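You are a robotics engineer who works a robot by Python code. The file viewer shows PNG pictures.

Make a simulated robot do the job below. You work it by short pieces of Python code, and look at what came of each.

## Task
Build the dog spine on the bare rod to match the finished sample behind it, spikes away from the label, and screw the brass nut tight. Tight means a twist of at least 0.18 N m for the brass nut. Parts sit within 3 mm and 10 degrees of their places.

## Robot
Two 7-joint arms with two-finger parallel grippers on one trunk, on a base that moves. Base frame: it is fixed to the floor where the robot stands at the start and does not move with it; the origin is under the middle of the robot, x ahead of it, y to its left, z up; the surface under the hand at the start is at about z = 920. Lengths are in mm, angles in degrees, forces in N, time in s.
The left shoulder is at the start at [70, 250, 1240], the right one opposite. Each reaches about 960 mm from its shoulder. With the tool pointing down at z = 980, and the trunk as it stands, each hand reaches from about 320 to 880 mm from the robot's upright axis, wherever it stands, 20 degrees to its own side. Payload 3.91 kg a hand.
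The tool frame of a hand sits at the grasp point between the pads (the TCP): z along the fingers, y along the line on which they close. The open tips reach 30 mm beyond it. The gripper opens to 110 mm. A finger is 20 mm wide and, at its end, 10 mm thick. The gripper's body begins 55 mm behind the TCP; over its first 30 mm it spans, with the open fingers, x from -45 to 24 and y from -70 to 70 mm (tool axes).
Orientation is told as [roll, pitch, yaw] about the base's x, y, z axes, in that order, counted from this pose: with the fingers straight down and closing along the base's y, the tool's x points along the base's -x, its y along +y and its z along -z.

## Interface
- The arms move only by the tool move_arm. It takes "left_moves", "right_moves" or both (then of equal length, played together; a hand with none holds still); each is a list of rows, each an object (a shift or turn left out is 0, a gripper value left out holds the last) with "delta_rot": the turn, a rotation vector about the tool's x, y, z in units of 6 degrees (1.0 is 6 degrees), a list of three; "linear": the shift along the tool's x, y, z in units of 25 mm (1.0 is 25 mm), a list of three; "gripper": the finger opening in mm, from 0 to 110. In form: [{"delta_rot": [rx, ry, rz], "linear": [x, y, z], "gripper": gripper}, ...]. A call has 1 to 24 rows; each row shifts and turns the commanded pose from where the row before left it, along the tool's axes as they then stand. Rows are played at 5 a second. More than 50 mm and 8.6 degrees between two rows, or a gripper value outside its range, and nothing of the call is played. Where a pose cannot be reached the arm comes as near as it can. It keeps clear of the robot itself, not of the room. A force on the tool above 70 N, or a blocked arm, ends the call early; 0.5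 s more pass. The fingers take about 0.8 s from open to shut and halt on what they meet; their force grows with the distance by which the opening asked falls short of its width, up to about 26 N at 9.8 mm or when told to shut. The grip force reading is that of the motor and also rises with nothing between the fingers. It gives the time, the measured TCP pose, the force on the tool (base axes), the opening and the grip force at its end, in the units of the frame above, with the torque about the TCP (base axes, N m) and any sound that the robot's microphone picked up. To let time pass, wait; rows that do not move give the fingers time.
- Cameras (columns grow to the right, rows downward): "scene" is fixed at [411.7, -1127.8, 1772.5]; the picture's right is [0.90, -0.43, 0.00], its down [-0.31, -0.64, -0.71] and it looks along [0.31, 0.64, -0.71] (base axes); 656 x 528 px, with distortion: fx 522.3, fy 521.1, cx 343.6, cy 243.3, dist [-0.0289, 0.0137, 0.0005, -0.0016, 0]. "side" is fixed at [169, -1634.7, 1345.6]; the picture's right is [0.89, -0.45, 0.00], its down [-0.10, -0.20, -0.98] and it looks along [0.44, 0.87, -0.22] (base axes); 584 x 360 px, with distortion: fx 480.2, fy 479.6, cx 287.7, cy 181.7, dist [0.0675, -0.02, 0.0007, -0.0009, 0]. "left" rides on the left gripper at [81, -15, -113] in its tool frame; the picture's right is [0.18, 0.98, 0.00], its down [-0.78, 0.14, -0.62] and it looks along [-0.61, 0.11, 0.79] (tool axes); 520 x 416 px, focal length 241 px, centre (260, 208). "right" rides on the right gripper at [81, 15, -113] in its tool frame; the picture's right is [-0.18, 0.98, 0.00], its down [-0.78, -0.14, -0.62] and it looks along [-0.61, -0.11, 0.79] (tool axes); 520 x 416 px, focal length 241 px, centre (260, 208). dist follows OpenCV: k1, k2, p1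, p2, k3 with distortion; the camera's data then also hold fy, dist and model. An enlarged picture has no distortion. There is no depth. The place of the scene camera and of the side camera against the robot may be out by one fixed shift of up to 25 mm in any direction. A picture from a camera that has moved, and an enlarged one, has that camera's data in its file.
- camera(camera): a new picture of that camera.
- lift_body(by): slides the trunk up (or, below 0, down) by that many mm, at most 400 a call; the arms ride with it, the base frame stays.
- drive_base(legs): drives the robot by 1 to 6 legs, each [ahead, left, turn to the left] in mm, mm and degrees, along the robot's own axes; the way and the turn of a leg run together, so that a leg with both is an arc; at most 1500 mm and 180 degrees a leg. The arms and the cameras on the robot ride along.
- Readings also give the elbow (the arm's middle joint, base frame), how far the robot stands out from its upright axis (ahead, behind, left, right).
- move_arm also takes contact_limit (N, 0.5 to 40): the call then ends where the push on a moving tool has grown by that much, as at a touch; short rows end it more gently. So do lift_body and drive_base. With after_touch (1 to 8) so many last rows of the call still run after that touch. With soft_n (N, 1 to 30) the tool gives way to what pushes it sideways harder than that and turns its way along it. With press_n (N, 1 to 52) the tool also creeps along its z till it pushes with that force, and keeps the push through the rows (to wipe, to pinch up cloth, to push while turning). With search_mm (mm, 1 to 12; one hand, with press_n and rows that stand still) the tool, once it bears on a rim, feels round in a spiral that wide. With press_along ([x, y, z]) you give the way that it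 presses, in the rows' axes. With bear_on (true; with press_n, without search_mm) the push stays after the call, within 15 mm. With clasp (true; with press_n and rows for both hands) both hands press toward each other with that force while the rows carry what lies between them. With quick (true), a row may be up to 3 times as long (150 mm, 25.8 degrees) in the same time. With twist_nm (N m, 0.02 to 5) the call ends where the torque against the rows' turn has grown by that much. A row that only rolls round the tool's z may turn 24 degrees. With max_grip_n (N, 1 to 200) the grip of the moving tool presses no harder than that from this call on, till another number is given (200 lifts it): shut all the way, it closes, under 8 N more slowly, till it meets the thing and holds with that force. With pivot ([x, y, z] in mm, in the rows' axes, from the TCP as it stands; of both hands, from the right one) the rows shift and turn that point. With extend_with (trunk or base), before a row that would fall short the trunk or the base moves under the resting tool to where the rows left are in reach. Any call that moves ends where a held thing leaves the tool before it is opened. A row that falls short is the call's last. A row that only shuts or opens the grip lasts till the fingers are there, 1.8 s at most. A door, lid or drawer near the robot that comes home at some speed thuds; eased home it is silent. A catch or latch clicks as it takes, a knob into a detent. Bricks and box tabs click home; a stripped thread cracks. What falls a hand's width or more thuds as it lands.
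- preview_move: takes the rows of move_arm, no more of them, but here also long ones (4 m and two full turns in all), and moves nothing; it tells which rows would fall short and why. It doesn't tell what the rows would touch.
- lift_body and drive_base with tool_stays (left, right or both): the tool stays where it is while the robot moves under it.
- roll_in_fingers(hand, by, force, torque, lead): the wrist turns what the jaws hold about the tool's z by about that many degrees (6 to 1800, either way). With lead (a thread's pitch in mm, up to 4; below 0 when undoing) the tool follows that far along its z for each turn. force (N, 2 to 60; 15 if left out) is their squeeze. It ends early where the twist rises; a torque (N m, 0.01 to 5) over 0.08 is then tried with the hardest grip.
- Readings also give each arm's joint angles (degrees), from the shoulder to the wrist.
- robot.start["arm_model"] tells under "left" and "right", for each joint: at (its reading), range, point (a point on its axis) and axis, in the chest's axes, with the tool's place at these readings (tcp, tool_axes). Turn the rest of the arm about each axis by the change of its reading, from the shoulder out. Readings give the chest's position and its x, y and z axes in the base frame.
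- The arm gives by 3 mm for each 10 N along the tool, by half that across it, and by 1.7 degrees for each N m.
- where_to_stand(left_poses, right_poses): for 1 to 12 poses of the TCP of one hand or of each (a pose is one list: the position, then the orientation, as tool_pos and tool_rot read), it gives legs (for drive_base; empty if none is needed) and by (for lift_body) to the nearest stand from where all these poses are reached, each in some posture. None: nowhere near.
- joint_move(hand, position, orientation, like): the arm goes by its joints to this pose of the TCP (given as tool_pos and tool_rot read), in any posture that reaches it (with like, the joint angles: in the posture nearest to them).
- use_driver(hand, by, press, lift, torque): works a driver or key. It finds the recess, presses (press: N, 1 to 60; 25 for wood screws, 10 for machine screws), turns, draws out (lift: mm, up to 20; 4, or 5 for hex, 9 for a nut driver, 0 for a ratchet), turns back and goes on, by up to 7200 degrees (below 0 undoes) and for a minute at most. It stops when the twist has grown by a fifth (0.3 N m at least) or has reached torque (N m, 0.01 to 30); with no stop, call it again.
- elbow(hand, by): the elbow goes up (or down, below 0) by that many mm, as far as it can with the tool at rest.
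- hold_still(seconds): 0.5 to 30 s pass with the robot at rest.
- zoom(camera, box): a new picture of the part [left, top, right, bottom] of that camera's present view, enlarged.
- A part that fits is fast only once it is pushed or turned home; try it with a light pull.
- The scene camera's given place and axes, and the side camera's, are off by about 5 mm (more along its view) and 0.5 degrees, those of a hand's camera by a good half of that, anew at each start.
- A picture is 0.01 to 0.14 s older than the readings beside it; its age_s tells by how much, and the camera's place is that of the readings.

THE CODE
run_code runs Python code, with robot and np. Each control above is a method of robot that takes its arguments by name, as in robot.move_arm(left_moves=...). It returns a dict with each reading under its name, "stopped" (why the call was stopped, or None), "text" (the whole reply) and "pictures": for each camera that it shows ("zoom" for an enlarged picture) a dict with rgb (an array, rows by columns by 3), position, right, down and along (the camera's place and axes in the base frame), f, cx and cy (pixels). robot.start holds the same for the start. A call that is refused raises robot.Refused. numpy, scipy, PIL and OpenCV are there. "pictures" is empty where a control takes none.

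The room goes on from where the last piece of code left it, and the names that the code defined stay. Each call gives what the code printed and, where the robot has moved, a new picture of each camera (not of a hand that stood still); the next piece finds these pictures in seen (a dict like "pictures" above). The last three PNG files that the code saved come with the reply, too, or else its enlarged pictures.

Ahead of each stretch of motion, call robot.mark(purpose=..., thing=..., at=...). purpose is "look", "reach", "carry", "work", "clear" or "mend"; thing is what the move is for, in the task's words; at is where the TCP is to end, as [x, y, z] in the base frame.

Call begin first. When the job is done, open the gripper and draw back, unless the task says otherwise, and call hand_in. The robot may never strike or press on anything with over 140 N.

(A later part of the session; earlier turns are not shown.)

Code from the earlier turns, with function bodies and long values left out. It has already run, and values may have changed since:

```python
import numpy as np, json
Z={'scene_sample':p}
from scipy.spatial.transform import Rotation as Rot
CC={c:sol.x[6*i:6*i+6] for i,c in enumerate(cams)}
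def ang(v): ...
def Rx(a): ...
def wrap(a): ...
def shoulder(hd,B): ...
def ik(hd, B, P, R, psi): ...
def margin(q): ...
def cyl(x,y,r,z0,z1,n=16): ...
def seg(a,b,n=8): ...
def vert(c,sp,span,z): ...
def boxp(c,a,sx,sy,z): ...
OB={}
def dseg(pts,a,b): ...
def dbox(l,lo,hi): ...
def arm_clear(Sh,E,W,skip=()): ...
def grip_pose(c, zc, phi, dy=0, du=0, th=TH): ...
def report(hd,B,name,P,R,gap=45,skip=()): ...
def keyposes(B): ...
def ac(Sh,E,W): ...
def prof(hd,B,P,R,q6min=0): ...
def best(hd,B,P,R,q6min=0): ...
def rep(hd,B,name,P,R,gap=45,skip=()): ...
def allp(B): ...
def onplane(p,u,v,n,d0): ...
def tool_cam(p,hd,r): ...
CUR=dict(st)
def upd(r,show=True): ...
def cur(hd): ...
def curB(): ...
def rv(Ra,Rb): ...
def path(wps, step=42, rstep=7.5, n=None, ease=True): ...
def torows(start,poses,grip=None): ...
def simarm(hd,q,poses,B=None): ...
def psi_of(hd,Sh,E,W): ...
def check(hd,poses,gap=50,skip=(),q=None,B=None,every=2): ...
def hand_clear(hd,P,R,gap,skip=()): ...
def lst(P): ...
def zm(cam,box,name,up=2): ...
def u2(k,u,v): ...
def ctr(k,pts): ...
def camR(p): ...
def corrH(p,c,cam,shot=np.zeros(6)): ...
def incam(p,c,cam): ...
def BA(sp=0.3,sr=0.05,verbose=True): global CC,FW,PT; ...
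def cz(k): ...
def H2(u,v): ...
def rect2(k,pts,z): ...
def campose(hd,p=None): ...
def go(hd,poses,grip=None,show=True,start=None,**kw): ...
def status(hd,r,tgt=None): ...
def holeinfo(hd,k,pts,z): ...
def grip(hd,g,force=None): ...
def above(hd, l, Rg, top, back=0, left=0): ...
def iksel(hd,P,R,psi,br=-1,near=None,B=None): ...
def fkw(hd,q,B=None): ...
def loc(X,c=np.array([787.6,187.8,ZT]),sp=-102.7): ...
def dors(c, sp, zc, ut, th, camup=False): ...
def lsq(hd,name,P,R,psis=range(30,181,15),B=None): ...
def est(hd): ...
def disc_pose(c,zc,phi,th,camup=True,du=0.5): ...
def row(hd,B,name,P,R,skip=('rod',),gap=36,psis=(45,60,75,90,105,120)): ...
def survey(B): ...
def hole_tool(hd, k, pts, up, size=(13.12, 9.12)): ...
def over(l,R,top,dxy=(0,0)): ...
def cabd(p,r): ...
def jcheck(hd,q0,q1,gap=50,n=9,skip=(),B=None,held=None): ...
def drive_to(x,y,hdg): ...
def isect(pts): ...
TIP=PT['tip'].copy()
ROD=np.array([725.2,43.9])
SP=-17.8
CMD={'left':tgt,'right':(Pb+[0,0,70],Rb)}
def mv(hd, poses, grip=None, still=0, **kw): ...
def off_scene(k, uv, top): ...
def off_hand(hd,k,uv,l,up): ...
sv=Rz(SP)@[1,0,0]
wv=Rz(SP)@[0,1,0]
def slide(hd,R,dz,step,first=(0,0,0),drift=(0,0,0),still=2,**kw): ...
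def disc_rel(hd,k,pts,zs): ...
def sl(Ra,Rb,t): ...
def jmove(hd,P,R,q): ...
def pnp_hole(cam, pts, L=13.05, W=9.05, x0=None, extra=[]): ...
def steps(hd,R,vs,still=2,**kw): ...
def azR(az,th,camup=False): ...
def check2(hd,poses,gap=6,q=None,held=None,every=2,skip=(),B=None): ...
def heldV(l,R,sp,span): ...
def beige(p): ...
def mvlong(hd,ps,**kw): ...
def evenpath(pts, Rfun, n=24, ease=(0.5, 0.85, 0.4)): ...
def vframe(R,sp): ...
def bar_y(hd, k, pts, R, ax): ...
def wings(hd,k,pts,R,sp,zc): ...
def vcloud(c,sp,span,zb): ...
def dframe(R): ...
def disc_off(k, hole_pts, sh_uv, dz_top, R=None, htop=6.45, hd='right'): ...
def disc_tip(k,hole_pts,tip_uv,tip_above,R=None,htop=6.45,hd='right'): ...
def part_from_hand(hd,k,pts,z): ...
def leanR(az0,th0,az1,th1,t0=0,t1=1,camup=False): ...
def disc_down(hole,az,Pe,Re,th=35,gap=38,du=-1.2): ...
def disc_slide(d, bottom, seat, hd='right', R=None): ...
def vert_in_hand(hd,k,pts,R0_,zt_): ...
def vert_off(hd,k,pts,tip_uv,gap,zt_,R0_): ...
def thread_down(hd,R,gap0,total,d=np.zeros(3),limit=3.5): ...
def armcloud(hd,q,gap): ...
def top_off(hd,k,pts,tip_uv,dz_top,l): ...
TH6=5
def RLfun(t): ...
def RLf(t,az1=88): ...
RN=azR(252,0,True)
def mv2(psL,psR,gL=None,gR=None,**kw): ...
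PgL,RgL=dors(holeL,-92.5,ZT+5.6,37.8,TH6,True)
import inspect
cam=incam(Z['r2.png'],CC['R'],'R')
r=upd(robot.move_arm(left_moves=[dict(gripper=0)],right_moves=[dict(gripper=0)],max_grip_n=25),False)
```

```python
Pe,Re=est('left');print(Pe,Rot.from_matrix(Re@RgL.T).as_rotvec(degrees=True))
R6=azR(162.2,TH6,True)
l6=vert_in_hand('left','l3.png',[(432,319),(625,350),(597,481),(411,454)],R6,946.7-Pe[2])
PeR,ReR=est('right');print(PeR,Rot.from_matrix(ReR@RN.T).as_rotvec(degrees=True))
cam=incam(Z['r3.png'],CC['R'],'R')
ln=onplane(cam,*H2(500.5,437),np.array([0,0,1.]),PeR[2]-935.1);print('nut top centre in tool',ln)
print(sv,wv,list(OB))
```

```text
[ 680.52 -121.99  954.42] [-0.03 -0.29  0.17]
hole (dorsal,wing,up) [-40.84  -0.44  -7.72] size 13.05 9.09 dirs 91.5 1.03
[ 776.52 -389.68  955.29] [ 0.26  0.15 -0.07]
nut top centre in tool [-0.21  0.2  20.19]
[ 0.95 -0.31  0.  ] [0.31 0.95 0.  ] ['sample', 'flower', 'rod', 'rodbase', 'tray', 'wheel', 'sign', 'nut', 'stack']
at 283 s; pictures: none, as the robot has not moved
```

```python
OB.pop('nut',None)
AZ6=162.2-1.25
R6=azR(AZ6,TH6,True)
Pe,Re=est('left');CMD['left']=(Pe,Re)
Pa=over(l6,R6,TIP[2]+26.6+11)[0];Pb=Pa-36*wv+[0,0,3]
psL=evenpath([Pe,Pe+[0,0,50],[692,-118,1100],[722,-75,1185],Pb,Pa],leanR(88,TH6,AZ6,TH6,0.25,0.95,True),16)
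PeR,ReR=est('right');CMD['right']=(PeR,ReR)
PW=np.array([805,-250,1175.])
psR=evenpath([PeR,PeR+[3,0,50],[795,-375,1085],PW],lambda t:RN,16)
print(Pa)
qL=check2('left',psL,4,held=heldV(l6,R6,SP,65))
qR=check2('right',psR,26)
# distance between the two arms along the way
sL=simarm('left',CUR['left_joint angles'],psL);sR=simarm('right',CUR['right_joint angles'],psR)
from scipy.spatial import cKDTree
for i in range(0,16,3):
    a=armcloud('left',sL[i][0],4);b=armcloud('right',sR[i][0],26)
    print(i,type(a),np.shape(a) if not isinstance(a,tuple) else [np.shape(x) for x in a])
```

```text
rows 16 largest step [24.94  7.07]
rows 16 largest step [19.85  0.  ]
[ 763.94   30.99 1207.07]
0 [ 681. -122.  967.] hand (39, 'stack') arm (52, 'sample') cab 200 E psi 60 [  96   -9 -122   90   98  -62   -2] err 0.0 part 54 stack
2 [ 681. -122. 1017.] hand (53, 'sample') arm (68, 'sample') cab 196 E psi 60 [ 101   -7 -118   93  101  -65   -3] err 0.0 part 37 stack
4 [ 686. -120. 1066.] hand (61, 'sample') arm (95, 'sample') cab 181 W psi 60 [ 105   -6 -115   93  105  -69    1] err 0.0 part 46 stack
6 [ 695. -116. 1115.] hand (78, 'sample') arm (135, 'sample') cab 136 W psi 60 [ 109   -4 -112   93  111  -72   11] err 0.0 part 56 stack
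8 [ 709.  -97. 1159.] hand (85, 'stack') arm (177, 'rod') cab 100 W psi 59 [ 113   -1 -111   92  116  -74   20] err 0.0 part 54 stack
10 [ 727.  -65. 1192.] hand (77, 'stack') arm (193, 'rod') cab 75 W psi 58 [ 116    4 -112   92  120  -76   29] err 0.0 part 55 rod
12 [ 746.  -22. 1208.] hand (51, 'rod') arm (197, 'rod') cab 65 W psi 57 [ 118    9 -114   92  122  -76   37] err 0.0 part 26 rod
14 [ 761.   22. 1209.] hand (34, 'rod') arm (191, 'rod') cab 66 W psi 57 [ 119   13 -117   93  123  -75   43] err 0.0 part 5 rod
15 [ 764.   31. 1207.] hand (33, 'rod') arm (189, 'rod') cab 68 W psi 57 [ 119   14 -117   93  122  -75   42] err 0.0 part 2 rod
0 [ 777. -390.  965.] hand (42, 'sample') arm (80, 'sample') cab 266 W psi 75 [  87   65 -111  103   83  -67  -27] err 0.0 
2 [ 779. -390. 1005.] hand (53, 'sample') arm (95, 'sample') cab 231 W psi 77 [  90   66 -110  105   85  -71  -28] err 0.0 
4 [ 786. -386. 1044.] hand (65, 'sample') arm (114, 'sample') cab 194 W psi 79 [  94   66 -108  105   88  -76  -28] err 0.0 
6 [ 794. -376. 1081.] hand (74, 'sample') arm (137, 'sample') cab 156 W psi 81 [  97   65 -106  105   90  -80  -28] err 0.0 
8 [ 799. -356. 1115.] hand (77, 'sample') arm (151, 'sample') cab 116 W psi 83 [  99   63 -104  105   93  -83  -26] err 0.0 
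10 [ 802. -327. 1141.] hand (78, 'sample') arm (160, 'sample') cab 79 W psi 83 [ 101   60 -103  105   95  -85  -22] err 0.0 
12 [ 804. -292. 1160.] hand (76, 'sample') arm (167, 'sample') cab 48 W psi 84 [ 102   56 -102  105   97  -87  -18] err 0.0 
14 [ 805. -258. 1173.] hand (83, 'sample') arm (171, 'sample') cab 29 W psi 83 [ 103   52 -101  105   98  -87  -15] err 0.0 
15 [ 805. -250. 1175.] hand (86, 'sample') arm (172, 'sample') cab 27 W psi 83 [ 103   51 -101  105   98  -87  -14] err 0.0 
0 <class 'numpy.ndarray'> (342, 3)
3 <class 'numpy.ndarray'> (342, 3)
6 <class 'numpy.ndarray'> (342, 3)
9 <class 'numpy.ndarray'> (342, 3)
12 <class 'numpy.ndarray'> (342, 3)
15 <class 'numpy.ndarray'> (342, 3)
at 283 s; pictures: none, as the robot has not moved
```

```python
PW=np.array([800,-255,1150.])
psR=evenpath([PeR,PeR+[3,0,50],[793,-370,1080],PW],lambda t:RN,16)
sR=simarm('right',CUR['right_joint angles'],psR)
for i in range(0,16,3):
    a=armcloud('left',sL[i][0],4);b=armcloud('right',sR[i][0],26)
    print(i,cKDTree(a).query(b)[0].min().round(0))
qR=check2('right',psR,26,every=5)
ps2=evenpath([PW,[785,-150,1190],[745,-10,1209],[725,43.5,1209]],lambda t:RN,12)
check2('right',ps2,26,q=qR)
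```

```text
rows 16 largest step [18.17  0.  ]
0 151.0
3 152.0
6 157.0
9 135.0
12 139.0
15 159.0
0 [ 777. -390.  964.] hand (42, 'sample') arm (80, 'sample') cab 267 W psi 75 [  86   65 -111  103   83  -67  -27] err 0.0 
5 [ 788. -381. 1053.] hand (67, 'sample') arm (118, 'sample') cab 183 W psi 80 [  94   66 -107  105   88  -77  -27] err 0.0 
10 [ 798. -327. 1123.] hand (68, 'sample') arm (145, 'sample') cab 96 W psi 83 [ 100   60 -104  106   93  -84  -22] err 0.0 
15 [ 800. -255. 1150.] hand (74, 'sample') arm (151, 'sample') cab 52 W psi 83 [ 101   52 -102  106   96  -85  -14] err 0.0 
rows 12 largest step [29.58  0.  ]
0 [ 799. -242. 1156.] hand (79, 'sample') arm (154, 'sample') cab 46 W psi 83 [ 102   50 -102  106   97  -86  -12] err 0.0 
2 [ 792. -188. 1179.] hand (104, 'sample') arm (168, 'sample') cab 25 W psi 82 [ 103   44 -100  106   99  -87   -6] err 0.0 
4 [ 781. -131. 1194.] hand (140, 'stack') arm (179, 'sample') cab 27 W psi 81 [104  37 -99 105 101 -87   0] err 0.0 
6 [ 766.  -75. 1204.] hand (97, 'stack') arm (188, 'sample') cab 37 F psi 80 [105  30 -98 103 103 -87   5] err 0.0 
8 [ 748.  -19. 1209.] hand (48, 'rod') arm (191, 'sample') cab 47 F psi 79 [105  23 -97 101 104 -87  10] err 0.0 
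10 [ 729.   33. 1209.] hand (18, 'rod') arm (183, 'sample') cab 68 F psi 78 [105  16 -96  99 104 -86  15] err 0.0 
11 [ 725.   43. 1209.] hand (21, 'rod') arm (181, 'sample') cab 64 E psi 78 [105  14 -96  98 104 -86  16] err 0.0
at 283 s; pictures: none, as the robot has not moved
```

```python
robot.mark(purpose="carry",thing="smallest vertebra to the rod, brass nut lifted ready",at=lst(Pa))
r=mv2(psL,psR)
zm('side',[205,105,245,135],'s1.png')
zm('left',[205,85,335,189],'l3.png')
```

```text
t 286.4 stop: None | P [ 766.14   31.05 1207.2 ] read [ 766.2   31.6 1206.1] F [-0.1, -0.1, -0.7] T [0.0, -0.02, -0.03] gap 4.1 25.6
   err cam [2.2  0.06 0.13] [-0.    0.46 -0.32] err read [ 2.26  0.61 -0.97] [-0.06  0.44 -0.33]
   q [119.1, 14.9, -116.6, 93.6, 122.1, -75.7, 42.2] psi 58 E [ 600.8  333.  1502.9] arm (190, 'rod') chest [217.8, -36.3, 1321.8]
t 286.4 stop: None | P [ 800.33 -254.04 1150.48] read [ 799.8 -254.2 1149.3] F [-0.4, 0.6, -0.6] T [-0.02, 0.02, -0.03] gap 24.6 26.1
   err cam [0.33 0.96 0.48] [ 0.17  0.21 -0.11] err read [-0.2  0.8 -0.7] [0.19 0.25 0.  ]
   q [101.9, 52.0, -102.2, 106.7, 96.1, -85.1, -13.4] psi 83 E [ 586.6 -559.7 1368.2] arm (151, 'sample') chest [217.8, -36.3, 1321.8]
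at 286 s; pictures: scene, right, left, side, s1.png, l3.png
```

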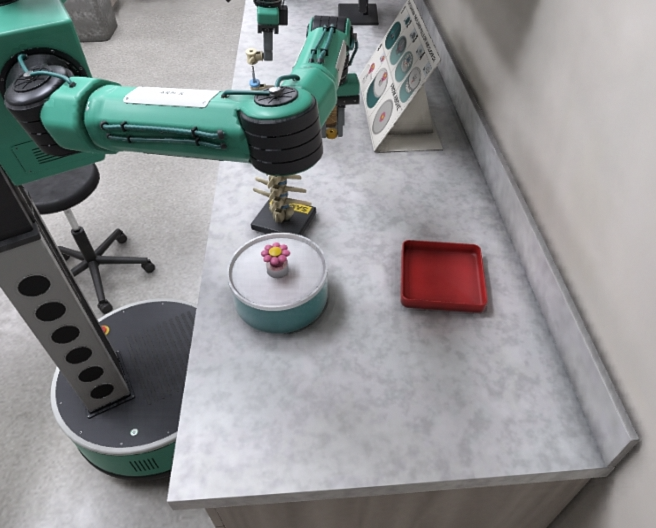

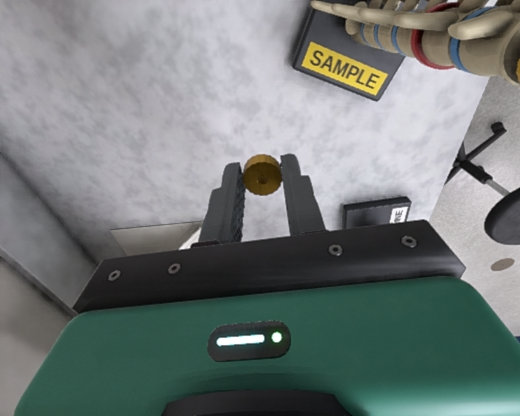

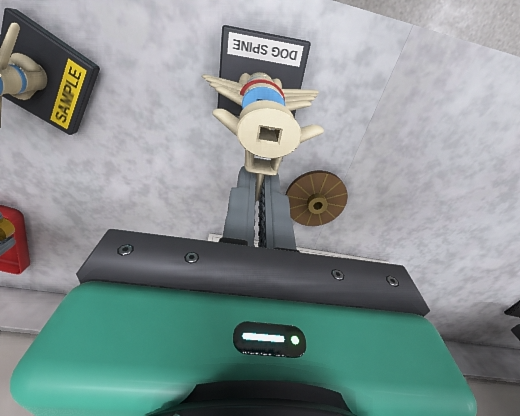

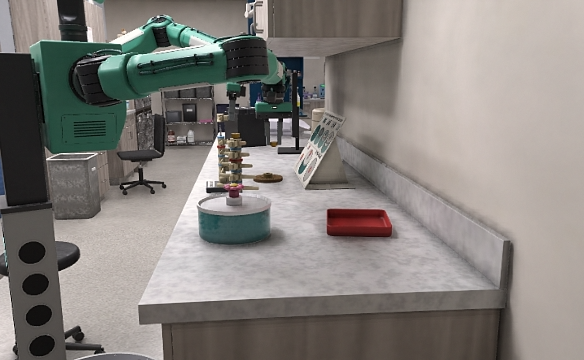

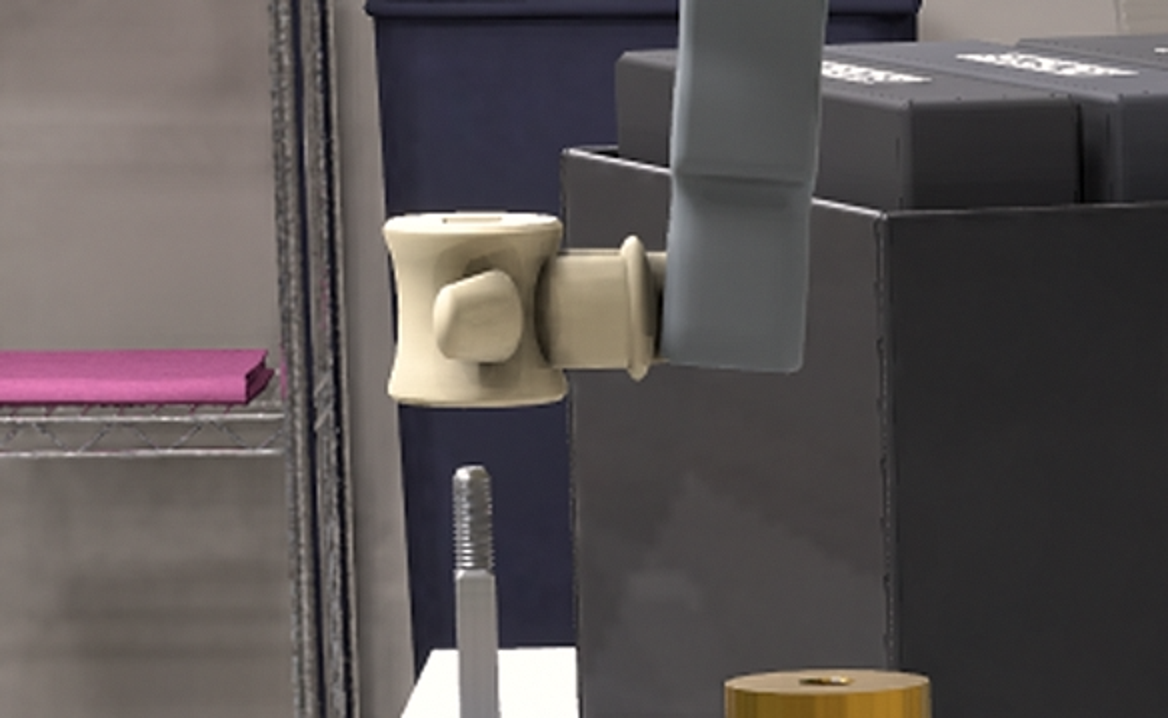

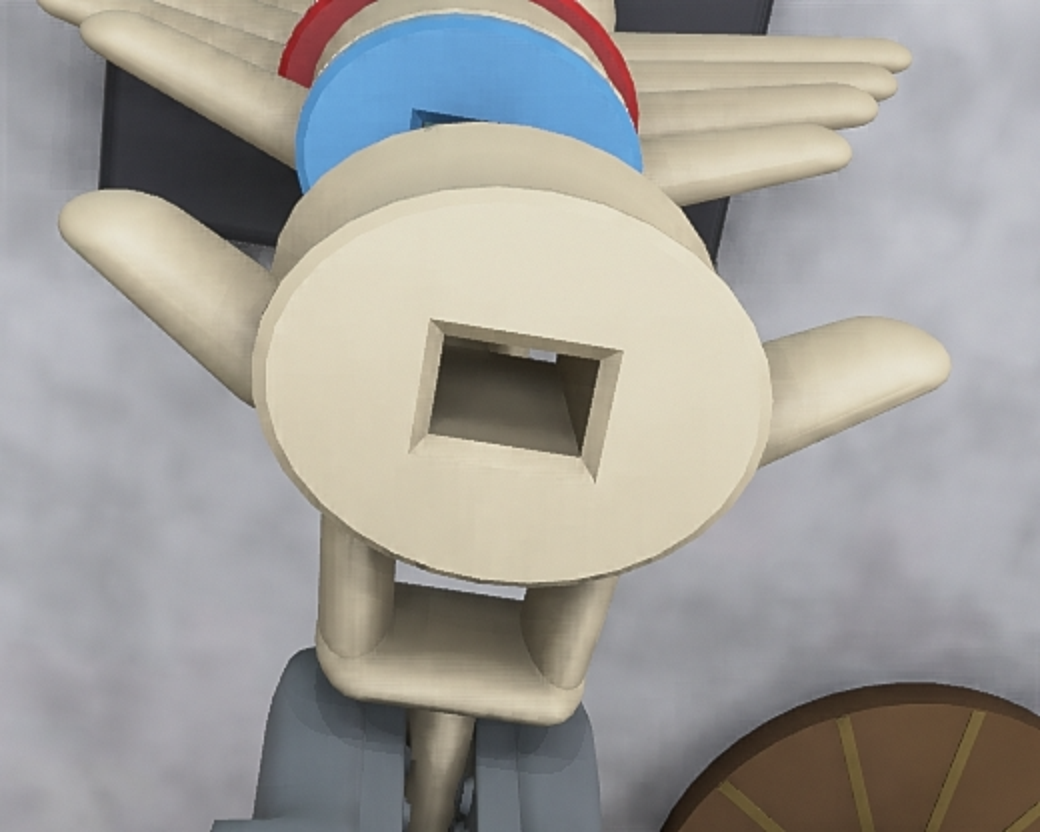

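```python
Pe,Re=est('left');M=vframe(Re,SP);up=M.T@[0,0,1];cam=incam(Z['l3.png'],CC['L'],'L')
zt_=l6@up
Hh=np.array([M@onplane(cam,*H2(u,v),up,zt_) for u,v in [(430,319),(623,350),(596,481),(409,453)]]);hc=Hh.mean(0);print(hc,ang(Hh[1]-Hh[0]+Hh[2]-Hh[3]))
zd=zt_-26.6-10.4-(TIP[2]-1120)
pts=[(413,108),(296,150),(305,95),(340,50),(400,20),(460,14),(520,26),(580,62),(620,108),(641,160),(302,190)]
Q=np.array([M@onplane(cam,*H2(u,v),up,zd) for u,v in pts])-hc
print(Q[:,:2])
from scipy.optimize import least_squares
f=lambda p:np.hypot((Q[1:,0]-p[0])/p[2],(Q[1:,1]-p[1])/p[3])-1
s=least_squares(f,[0,0,14,18]);print(s.x,s.fun)
zm('scene',[235,40,275,95],'c1.png')
zm('left',[245,90,295,140],'l4.png')
print('by arm',(Pe+Re@l6-TIP)@sv,(Pe+Re@l6-TIP)@wv)
```

```text
[-40.89   0.54  -7.42] 89.8421312294937
[[ -6.13  -7.82]
 [ -0.48 -18.95]
 [ -5.68 -18.64]
 [-10.25 -15.7 ]
 [-13.78 -10.23]
 [-15.19  -4.5 ]
 [-15.03   1.49]
 [-12.77   7.93]
 [ -9.25  12.7 ]
 [ -4.81  15.79]
 [  3.21 -17.92]]
[-2.06 -1.76 13.2  17.57] [-0.01 -0.    0.01  0.01  0.01 -0.   -0.02 -0.01  0.02  0.  ]
by arm 2.058011897148778 1.7609166689459448
at 286 s; pictures: c1.png, l4.png
```

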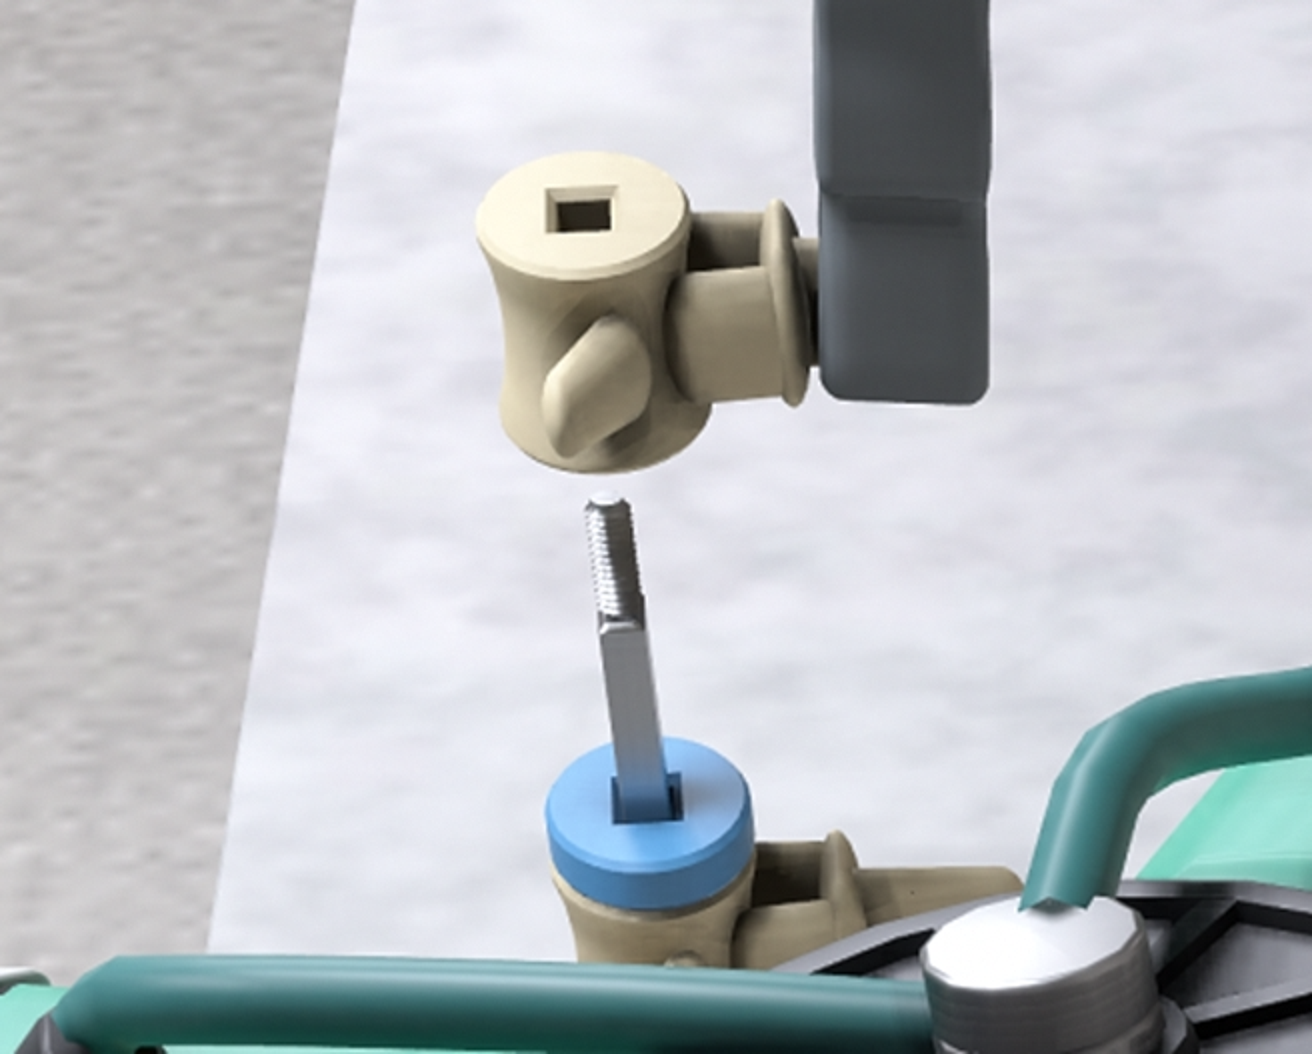

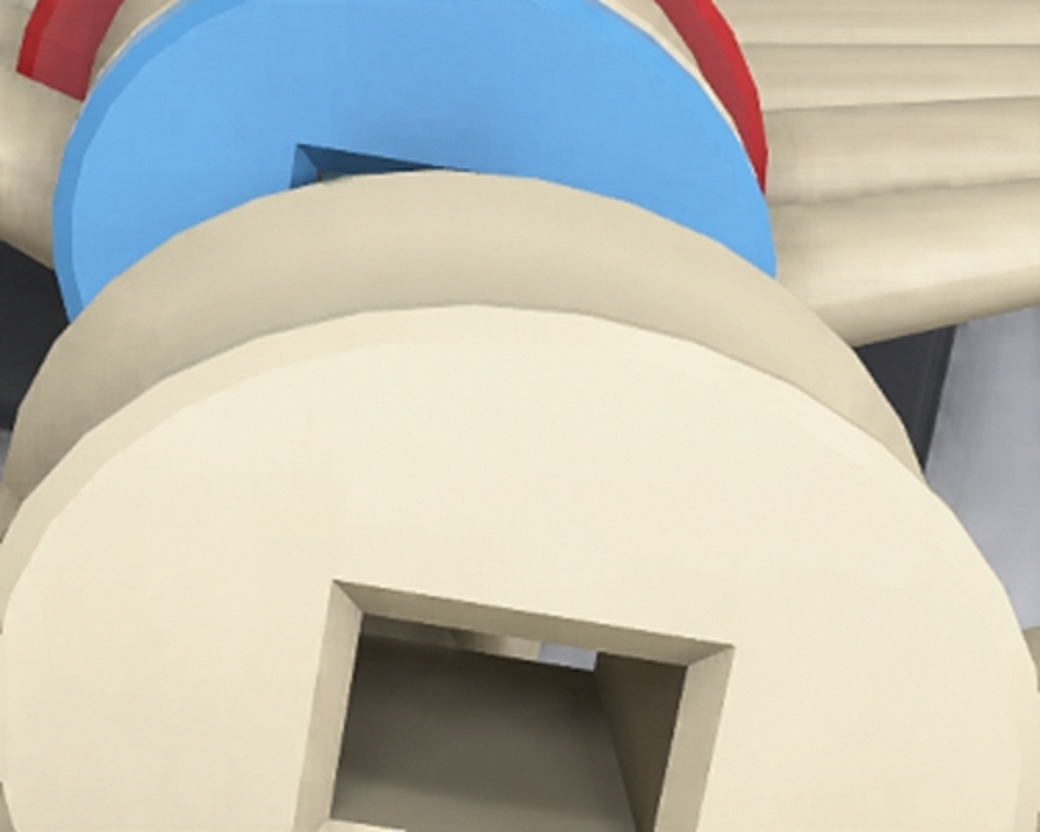

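```python
d=-1.45*sv-1.5*wv
Pe,Re=est('left')
robot.mark(purpose="carry",thing="smallest vertebra onto the rod",at=lst(Pe+d+[0,0,-(10.4+TIP[2]-1120)]))
r=steps('left',Re,[d*0.7+[0,0,-5],d*0.3+[0,0,-3.9]],still=0)
zm('side',[205,105,245,135],'s1.png')
zm('left',[205,85,335,189],'l3.png')
```

```text
t 287.2 stop: None | P [ 765.67   30.28 1198.78] read [ 764.1   30.  1197.5] F [0.1, 0.9, 0.0] T [0.01, -0.03, 0.01] gap 4.1 26.1
   q [118.4, 14.8, -116.8, 94.1, 121.4, -74.9, 42.6] psi 58 E [ 599.9  335.8 1499.8] arm (182, 'rod') chest [217.9, -36.6, 1321.8]
at 287 s; pictures: scene, left, side, s1.png, l3.png
```

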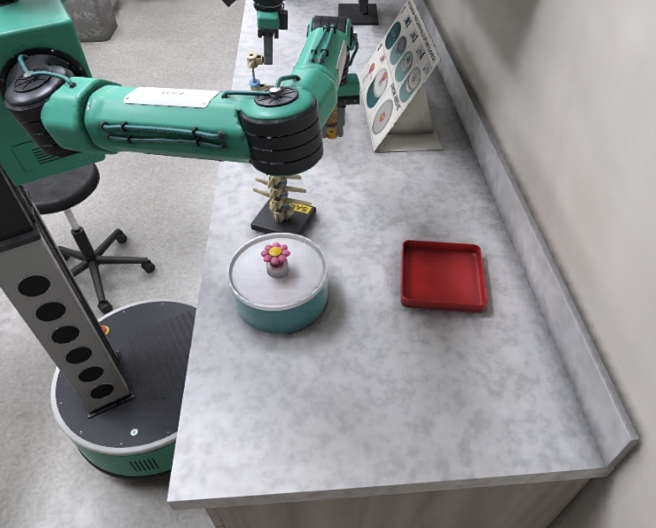

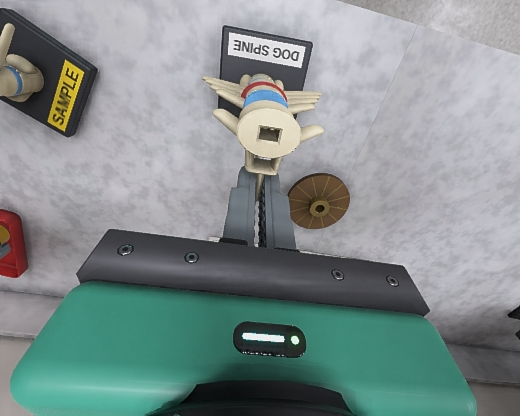

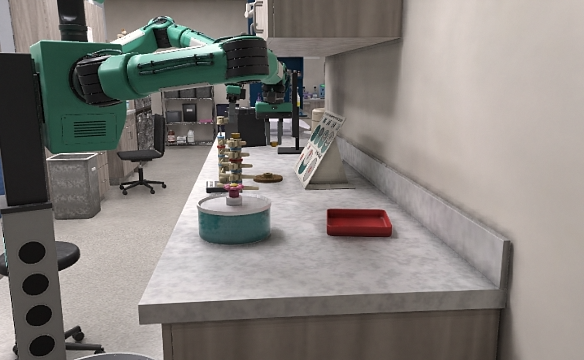

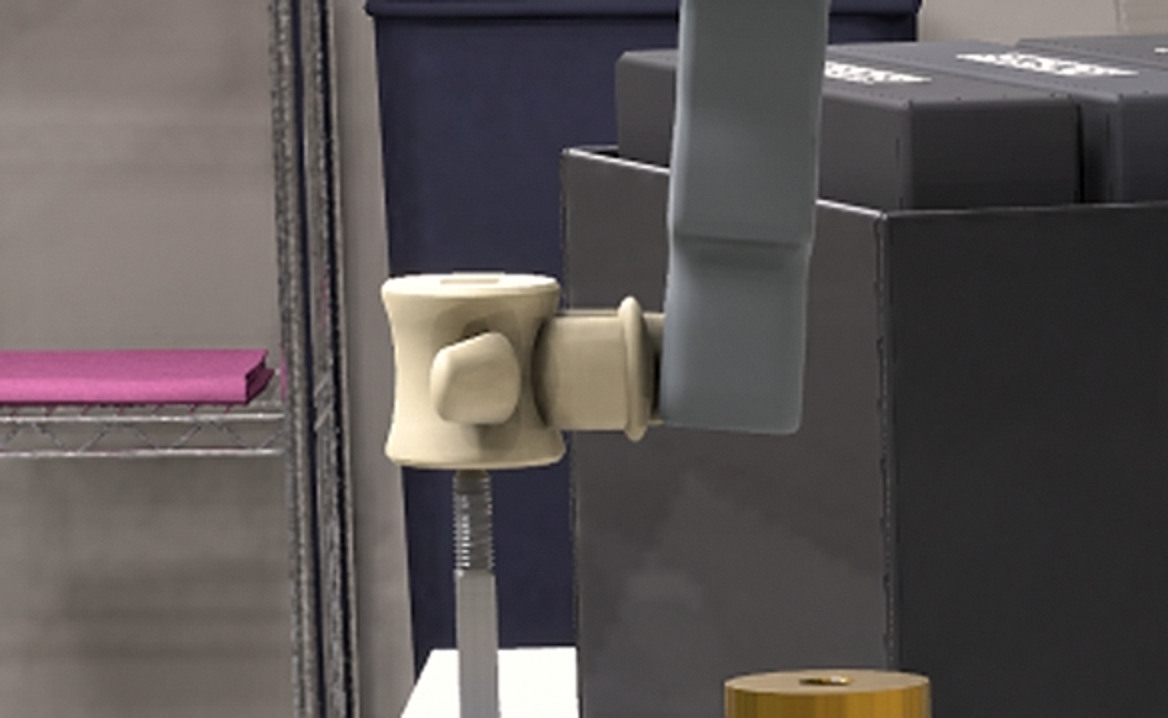

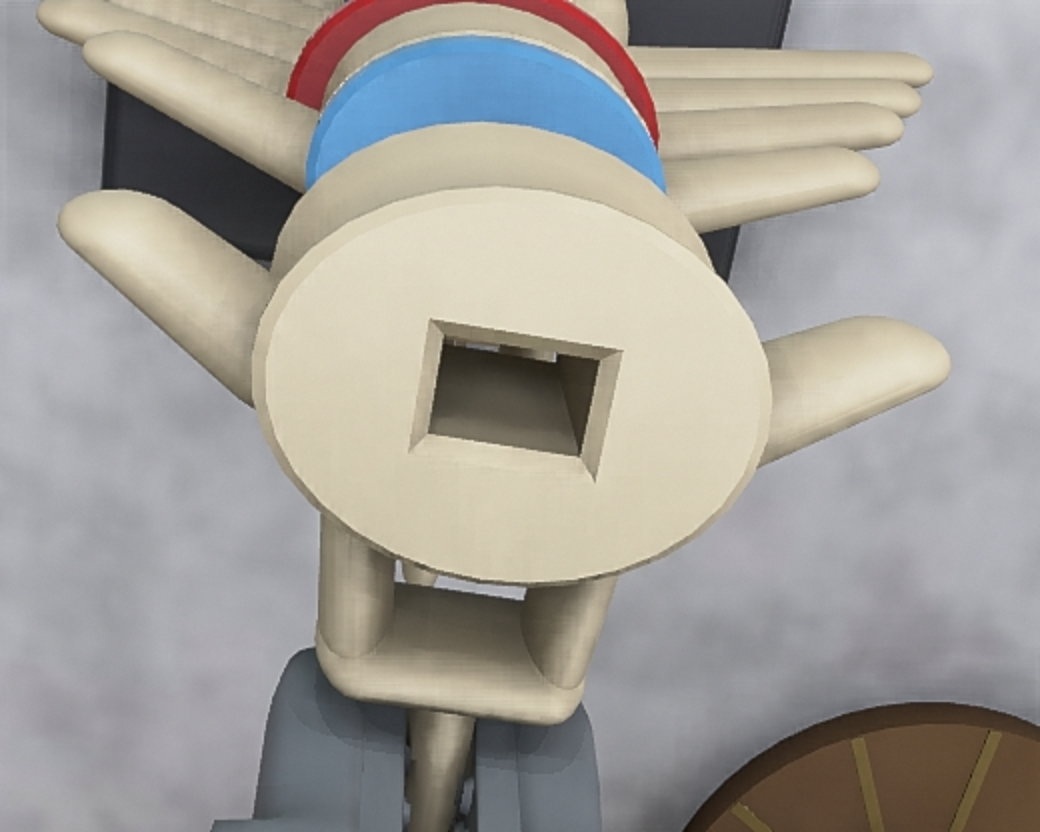

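```python
Pe,Re=est('left');M=vframe(Re,SP);up=M.T@[0,0,1];cam=incam(Z['l3.png'],CC['L'],'L')
zt_=l6@up
Hh=np.array([M@onplane(cam,*H2(u,v),up,zt_) for u,v in [(430,319),(623,350),(596,481),(409,453)]]);hc=Hh.mean(0)
zd=zt_-26.6-1.2-(TIP[2]-1120)
pts=[(306,180),(313,138),(340,92),(400,50),(470,35),(540,48),(600,85),(645,137),(666,190)]
Q=np.array([M@onplane(cam,*H2(u,v),up,zd) for u,v in pts])-hc
f=lambda p:np.hypot((Q[:,0]-p[0])/13.2,(Q[:,1]-p[1])/17.57)-1
s=least_squares(f,[0,0]);print(s.x,s.fun)
dw=float(np.clip(s.x[1]+0.25,-1,1));d=-0.7*sv+dw*wv;print(dw)
if abs(s.x[1])<1.2:
    r=thread_down('left',Re,1.2,TIP[2]+1.2-1120,d)
    zm('side',[205,112,245,142],'s1.png')
    zm('left',[205,85,335,189],'l3.png')
```

```text
[-1.21 -0.03] [ 0.   -0.01 -0.01  0.    0.02  0.01 -0.02 -0.02  0.02]
0.2226161260353333
[ 1.   2.3  4.3  8.3 12.3 14.6 15.8 16.9 18.  19.5 22.5 30.5 35.5 38.5 40.3 41.5 42.5 43.5 44.5 45.5]
t 291.9 stop: stopped in row 20 (left hand): the force on the tool changed by as much as was asked; the commanded pose now lies on the row's line, as far along as the tool got | P [ 764.96   30.82 1155.1 ] read [ 763.1   30.2 1153.4] F [1.1, 1.5, 0.5] T [0.05, -0.04, -0.05] gap 4.2 26.6
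   q [114.7, 14.5, -118.3, 95.0, 117.7, -71.6, 44.2] psi 58 E [ 612.   334.2 1478.6] arm (140, 'rod') chest [218.1, -36.4, 1321.7]
    stopped in row 20 (left hand): the force on the tool changed by as much as was asked; the commanded pose now lies on the row's line, as far along as the tool got
at 292 s; pictures: scene, left, side, s1.png, l3.png
```

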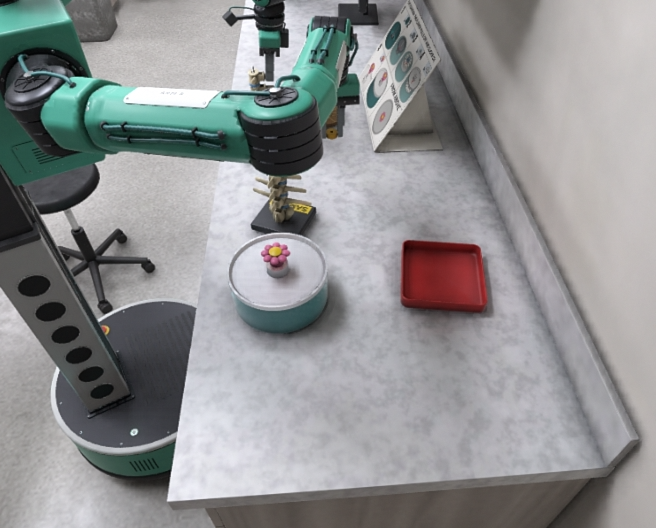

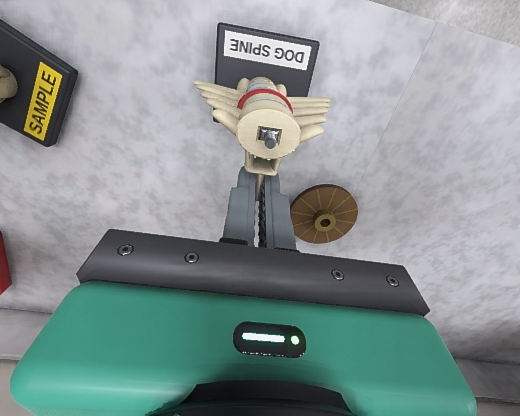

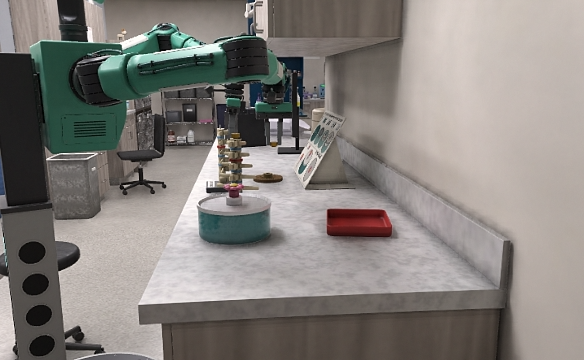

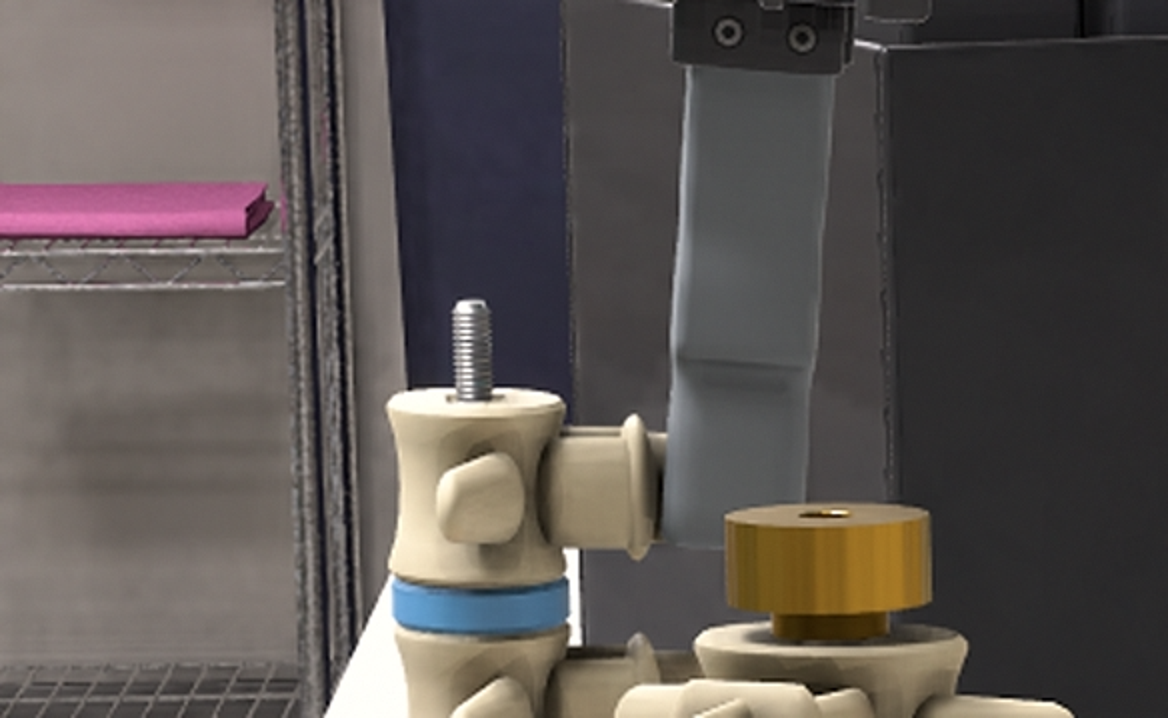

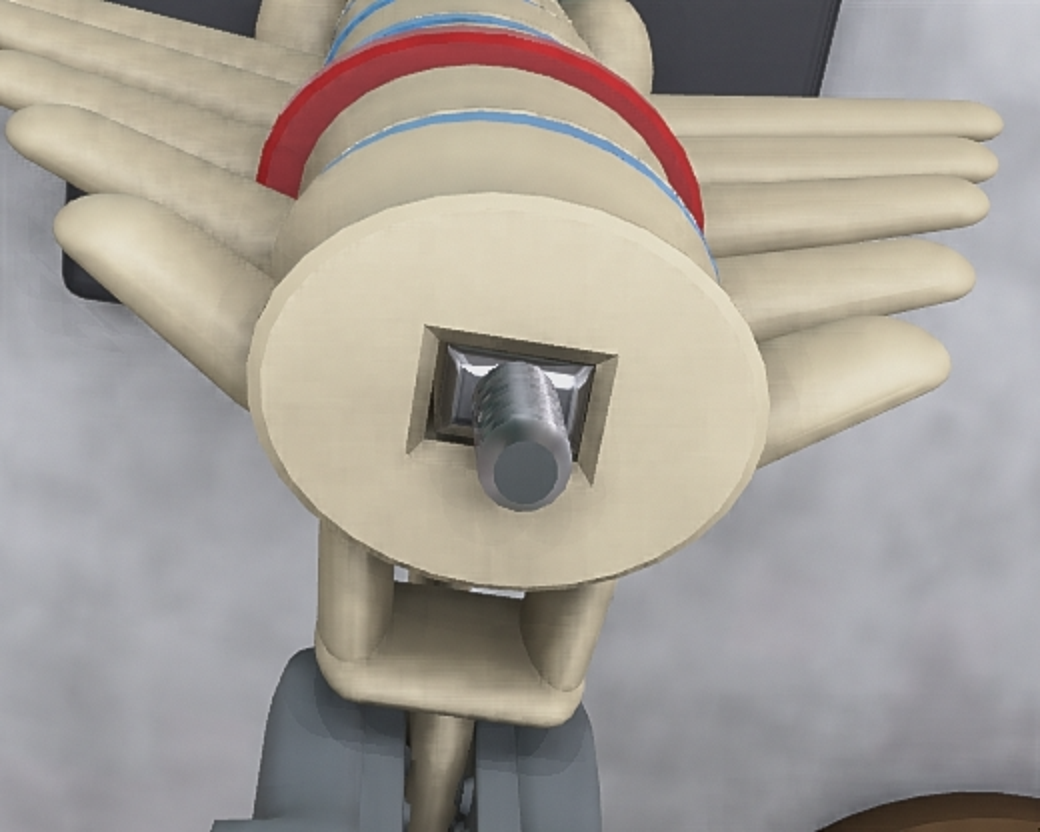

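```python
Pe,Re=est('left');PeR,ReR=est('right')
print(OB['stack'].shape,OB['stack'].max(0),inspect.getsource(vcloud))
OB['stack']=np.vstack([OB['stack'],vcloud(np.array(ROD[:2]),SP,65,1120)])
PK=np.array([800,262,1150.])
psL=evenpath([Pe,Pe+14*sv+[0,0,26],Pe+30*sv+60*wv+[0,0,34],PK],leanR(AZ6,TH6,150,TH6,0.3,1,True),13)
psL=psL+[psL[-1]]*3
PN=np.array([TIP[0],TIP[1],TIP[2]+11+35.2])-RN@np.array([ln[0],ln[1],0])
psR=evenpath([PeR,[783,-150,1186],[745,-25,1209],PN],lambda t:RN,16,ease=(0.3,0.8,0.4))
qL=check2('left',psL,22)
qR=check2('right',psR,26)
sL=simarm('left',CUR['left_joint angles'],psL);sR=simarm('right',CUR['right_joint angles'],psR)
for i in range(0,16,1):
    a=armcloud('left',sL[i][0],22);b=armcloud('right',sR[i][0],26)
    print(i,cKDTree(a).query(b)[0].min().round(0),end='; ')
print()
for dq in (-120,-90,-45,45,90,120,180):
    q=qR.copy();q[6]+=dq;b=armcloud('right',q,34);print(dq,ang(fkw('right',q)[1][:,0]).round(0),cKDTree(a).query(b)[0].min().round(0))
print(robot.start['arm_model']['right'])
```

```text
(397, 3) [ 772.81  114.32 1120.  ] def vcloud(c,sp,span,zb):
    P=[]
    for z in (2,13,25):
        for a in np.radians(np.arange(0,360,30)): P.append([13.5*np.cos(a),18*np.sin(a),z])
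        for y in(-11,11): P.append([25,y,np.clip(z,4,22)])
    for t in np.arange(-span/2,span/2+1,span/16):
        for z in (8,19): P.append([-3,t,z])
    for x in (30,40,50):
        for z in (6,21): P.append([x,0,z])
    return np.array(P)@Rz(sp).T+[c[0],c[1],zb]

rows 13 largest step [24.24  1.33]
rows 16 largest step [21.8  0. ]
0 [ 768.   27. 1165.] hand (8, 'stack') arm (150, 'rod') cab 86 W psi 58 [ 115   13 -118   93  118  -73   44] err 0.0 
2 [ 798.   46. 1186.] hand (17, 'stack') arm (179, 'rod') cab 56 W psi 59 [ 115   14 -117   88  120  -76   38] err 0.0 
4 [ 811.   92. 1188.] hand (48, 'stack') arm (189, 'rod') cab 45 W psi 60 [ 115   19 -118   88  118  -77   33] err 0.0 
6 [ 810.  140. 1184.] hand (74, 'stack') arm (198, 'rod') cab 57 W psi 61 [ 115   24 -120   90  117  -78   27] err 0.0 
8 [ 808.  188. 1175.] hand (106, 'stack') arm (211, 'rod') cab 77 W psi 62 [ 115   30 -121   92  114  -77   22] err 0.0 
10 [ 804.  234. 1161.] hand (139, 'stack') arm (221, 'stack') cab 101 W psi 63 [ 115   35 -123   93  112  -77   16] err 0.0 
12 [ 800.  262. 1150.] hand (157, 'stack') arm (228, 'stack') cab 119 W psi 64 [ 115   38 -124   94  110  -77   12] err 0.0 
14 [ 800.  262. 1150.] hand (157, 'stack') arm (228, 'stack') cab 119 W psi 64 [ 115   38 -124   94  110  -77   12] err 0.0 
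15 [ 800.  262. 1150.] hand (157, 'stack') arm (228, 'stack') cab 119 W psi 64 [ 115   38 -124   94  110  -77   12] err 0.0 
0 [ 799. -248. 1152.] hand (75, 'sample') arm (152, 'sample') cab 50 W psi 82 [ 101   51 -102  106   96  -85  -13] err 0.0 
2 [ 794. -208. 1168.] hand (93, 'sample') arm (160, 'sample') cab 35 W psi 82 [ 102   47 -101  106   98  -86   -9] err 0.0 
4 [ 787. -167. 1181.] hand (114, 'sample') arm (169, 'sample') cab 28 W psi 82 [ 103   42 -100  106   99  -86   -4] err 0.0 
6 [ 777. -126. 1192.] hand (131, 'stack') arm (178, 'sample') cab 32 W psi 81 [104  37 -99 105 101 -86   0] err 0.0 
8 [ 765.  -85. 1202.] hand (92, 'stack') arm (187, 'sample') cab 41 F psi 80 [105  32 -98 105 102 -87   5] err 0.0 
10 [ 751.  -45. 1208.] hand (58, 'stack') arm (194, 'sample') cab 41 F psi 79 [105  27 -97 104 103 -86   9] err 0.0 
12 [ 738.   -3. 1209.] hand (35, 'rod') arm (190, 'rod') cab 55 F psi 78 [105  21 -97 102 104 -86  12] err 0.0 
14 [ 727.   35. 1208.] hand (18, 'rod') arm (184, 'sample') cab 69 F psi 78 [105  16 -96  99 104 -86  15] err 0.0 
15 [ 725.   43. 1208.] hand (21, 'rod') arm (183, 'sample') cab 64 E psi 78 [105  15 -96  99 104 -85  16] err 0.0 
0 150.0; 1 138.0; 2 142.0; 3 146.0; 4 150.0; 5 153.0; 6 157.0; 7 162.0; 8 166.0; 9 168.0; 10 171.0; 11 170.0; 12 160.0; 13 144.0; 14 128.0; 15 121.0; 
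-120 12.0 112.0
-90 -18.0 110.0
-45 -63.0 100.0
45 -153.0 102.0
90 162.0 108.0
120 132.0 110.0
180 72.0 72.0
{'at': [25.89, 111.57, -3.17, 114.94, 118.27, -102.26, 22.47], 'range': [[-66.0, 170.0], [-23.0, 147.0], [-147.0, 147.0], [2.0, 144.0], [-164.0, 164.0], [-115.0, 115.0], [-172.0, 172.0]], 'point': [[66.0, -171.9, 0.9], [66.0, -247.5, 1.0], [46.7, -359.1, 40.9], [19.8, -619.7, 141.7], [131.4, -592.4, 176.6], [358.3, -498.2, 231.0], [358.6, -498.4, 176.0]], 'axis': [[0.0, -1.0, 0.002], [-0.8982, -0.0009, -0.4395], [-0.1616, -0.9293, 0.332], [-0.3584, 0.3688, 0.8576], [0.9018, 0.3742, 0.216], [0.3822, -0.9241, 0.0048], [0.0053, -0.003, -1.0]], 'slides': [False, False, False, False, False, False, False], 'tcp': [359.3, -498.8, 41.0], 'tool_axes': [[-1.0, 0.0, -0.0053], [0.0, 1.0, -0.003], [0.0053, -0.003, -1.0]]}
at 292 s; pictures: none, as the robot has not moved
```

```python
robot.mark(purpose="clear",thing="smallest vertebra",at=lst(PK))
r=grip('left',22)
CMD['left']=est('left');CMD['right']=est('right')
robot.mark(purpose="carry",thing="brass nut to the rod's tip",at=lst(PN))
r=mv2(psL,psR)
zm('side',[205,105,245,135],'s1.png')
zm('right',[200,115,330,219],'r3.png')
```

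```text
t 292.6 stop: None | P [ 765.21   30.74 1155.41] read [ 763.3   30.1 1153.7] F [-0.2, -0.5, 0.4] T [-0.02, -0.02, -0.04] gap 22.1 0.1
   q [114.7, 14.4, -118.3, 94.9, 117.8, -71.8, 44.1] psi 58 E [ 613.1  332.4 1474.7] arm (140, 'rod') chest [217.9, -36.6, 1321.8]
t 297.0 stop: None | P [ 800.67  262.81 1149.27] read [ 800.1  264.5 1148.8] F [0.2, -0.2, 0.7] T [-0.01, 0.02, 0.02] gap 22.1 0.0
   err cam [ 0.67  0.81 -0.73] [ 0.05 -0.1   0.03] err read [ 0.1  2.5 -1.2] [-0.09  0.05  0.01]
   q [115.4, 38.6, -123.5, 95.1, 109.9, -77.1, 12.6] psi 64 E [ 534.4  477.2 1448. ] arm (228, 'stack') chest [217.6, -33.5, 1319.5]
t 297.0 stop: None | P [ 724.27   42.58 1206.5 ] read [ 723.7   41.7 1207.1] F [0.3, -0.5, -1.2] T [-0.01, 0.02, -0.02] gap 24.6 25.6
   err cam [-0.8  -0.62 -1.45] [ 0.16  0.15 -0.05] err read [-1.37 -1.51 -0.85] [0.16 0.16 0.  ]
   q [105.5, 14.6, -96.0, 99.4, 104.3, -85.5, 16.4] psi 77 E [ 685.1 -327.  1423.5] arm (183, 'rod') chest [217.6, -33.5, 1319.5]
at 297 s; pictures: scene, right, left, side, s1.png, r3.png
```

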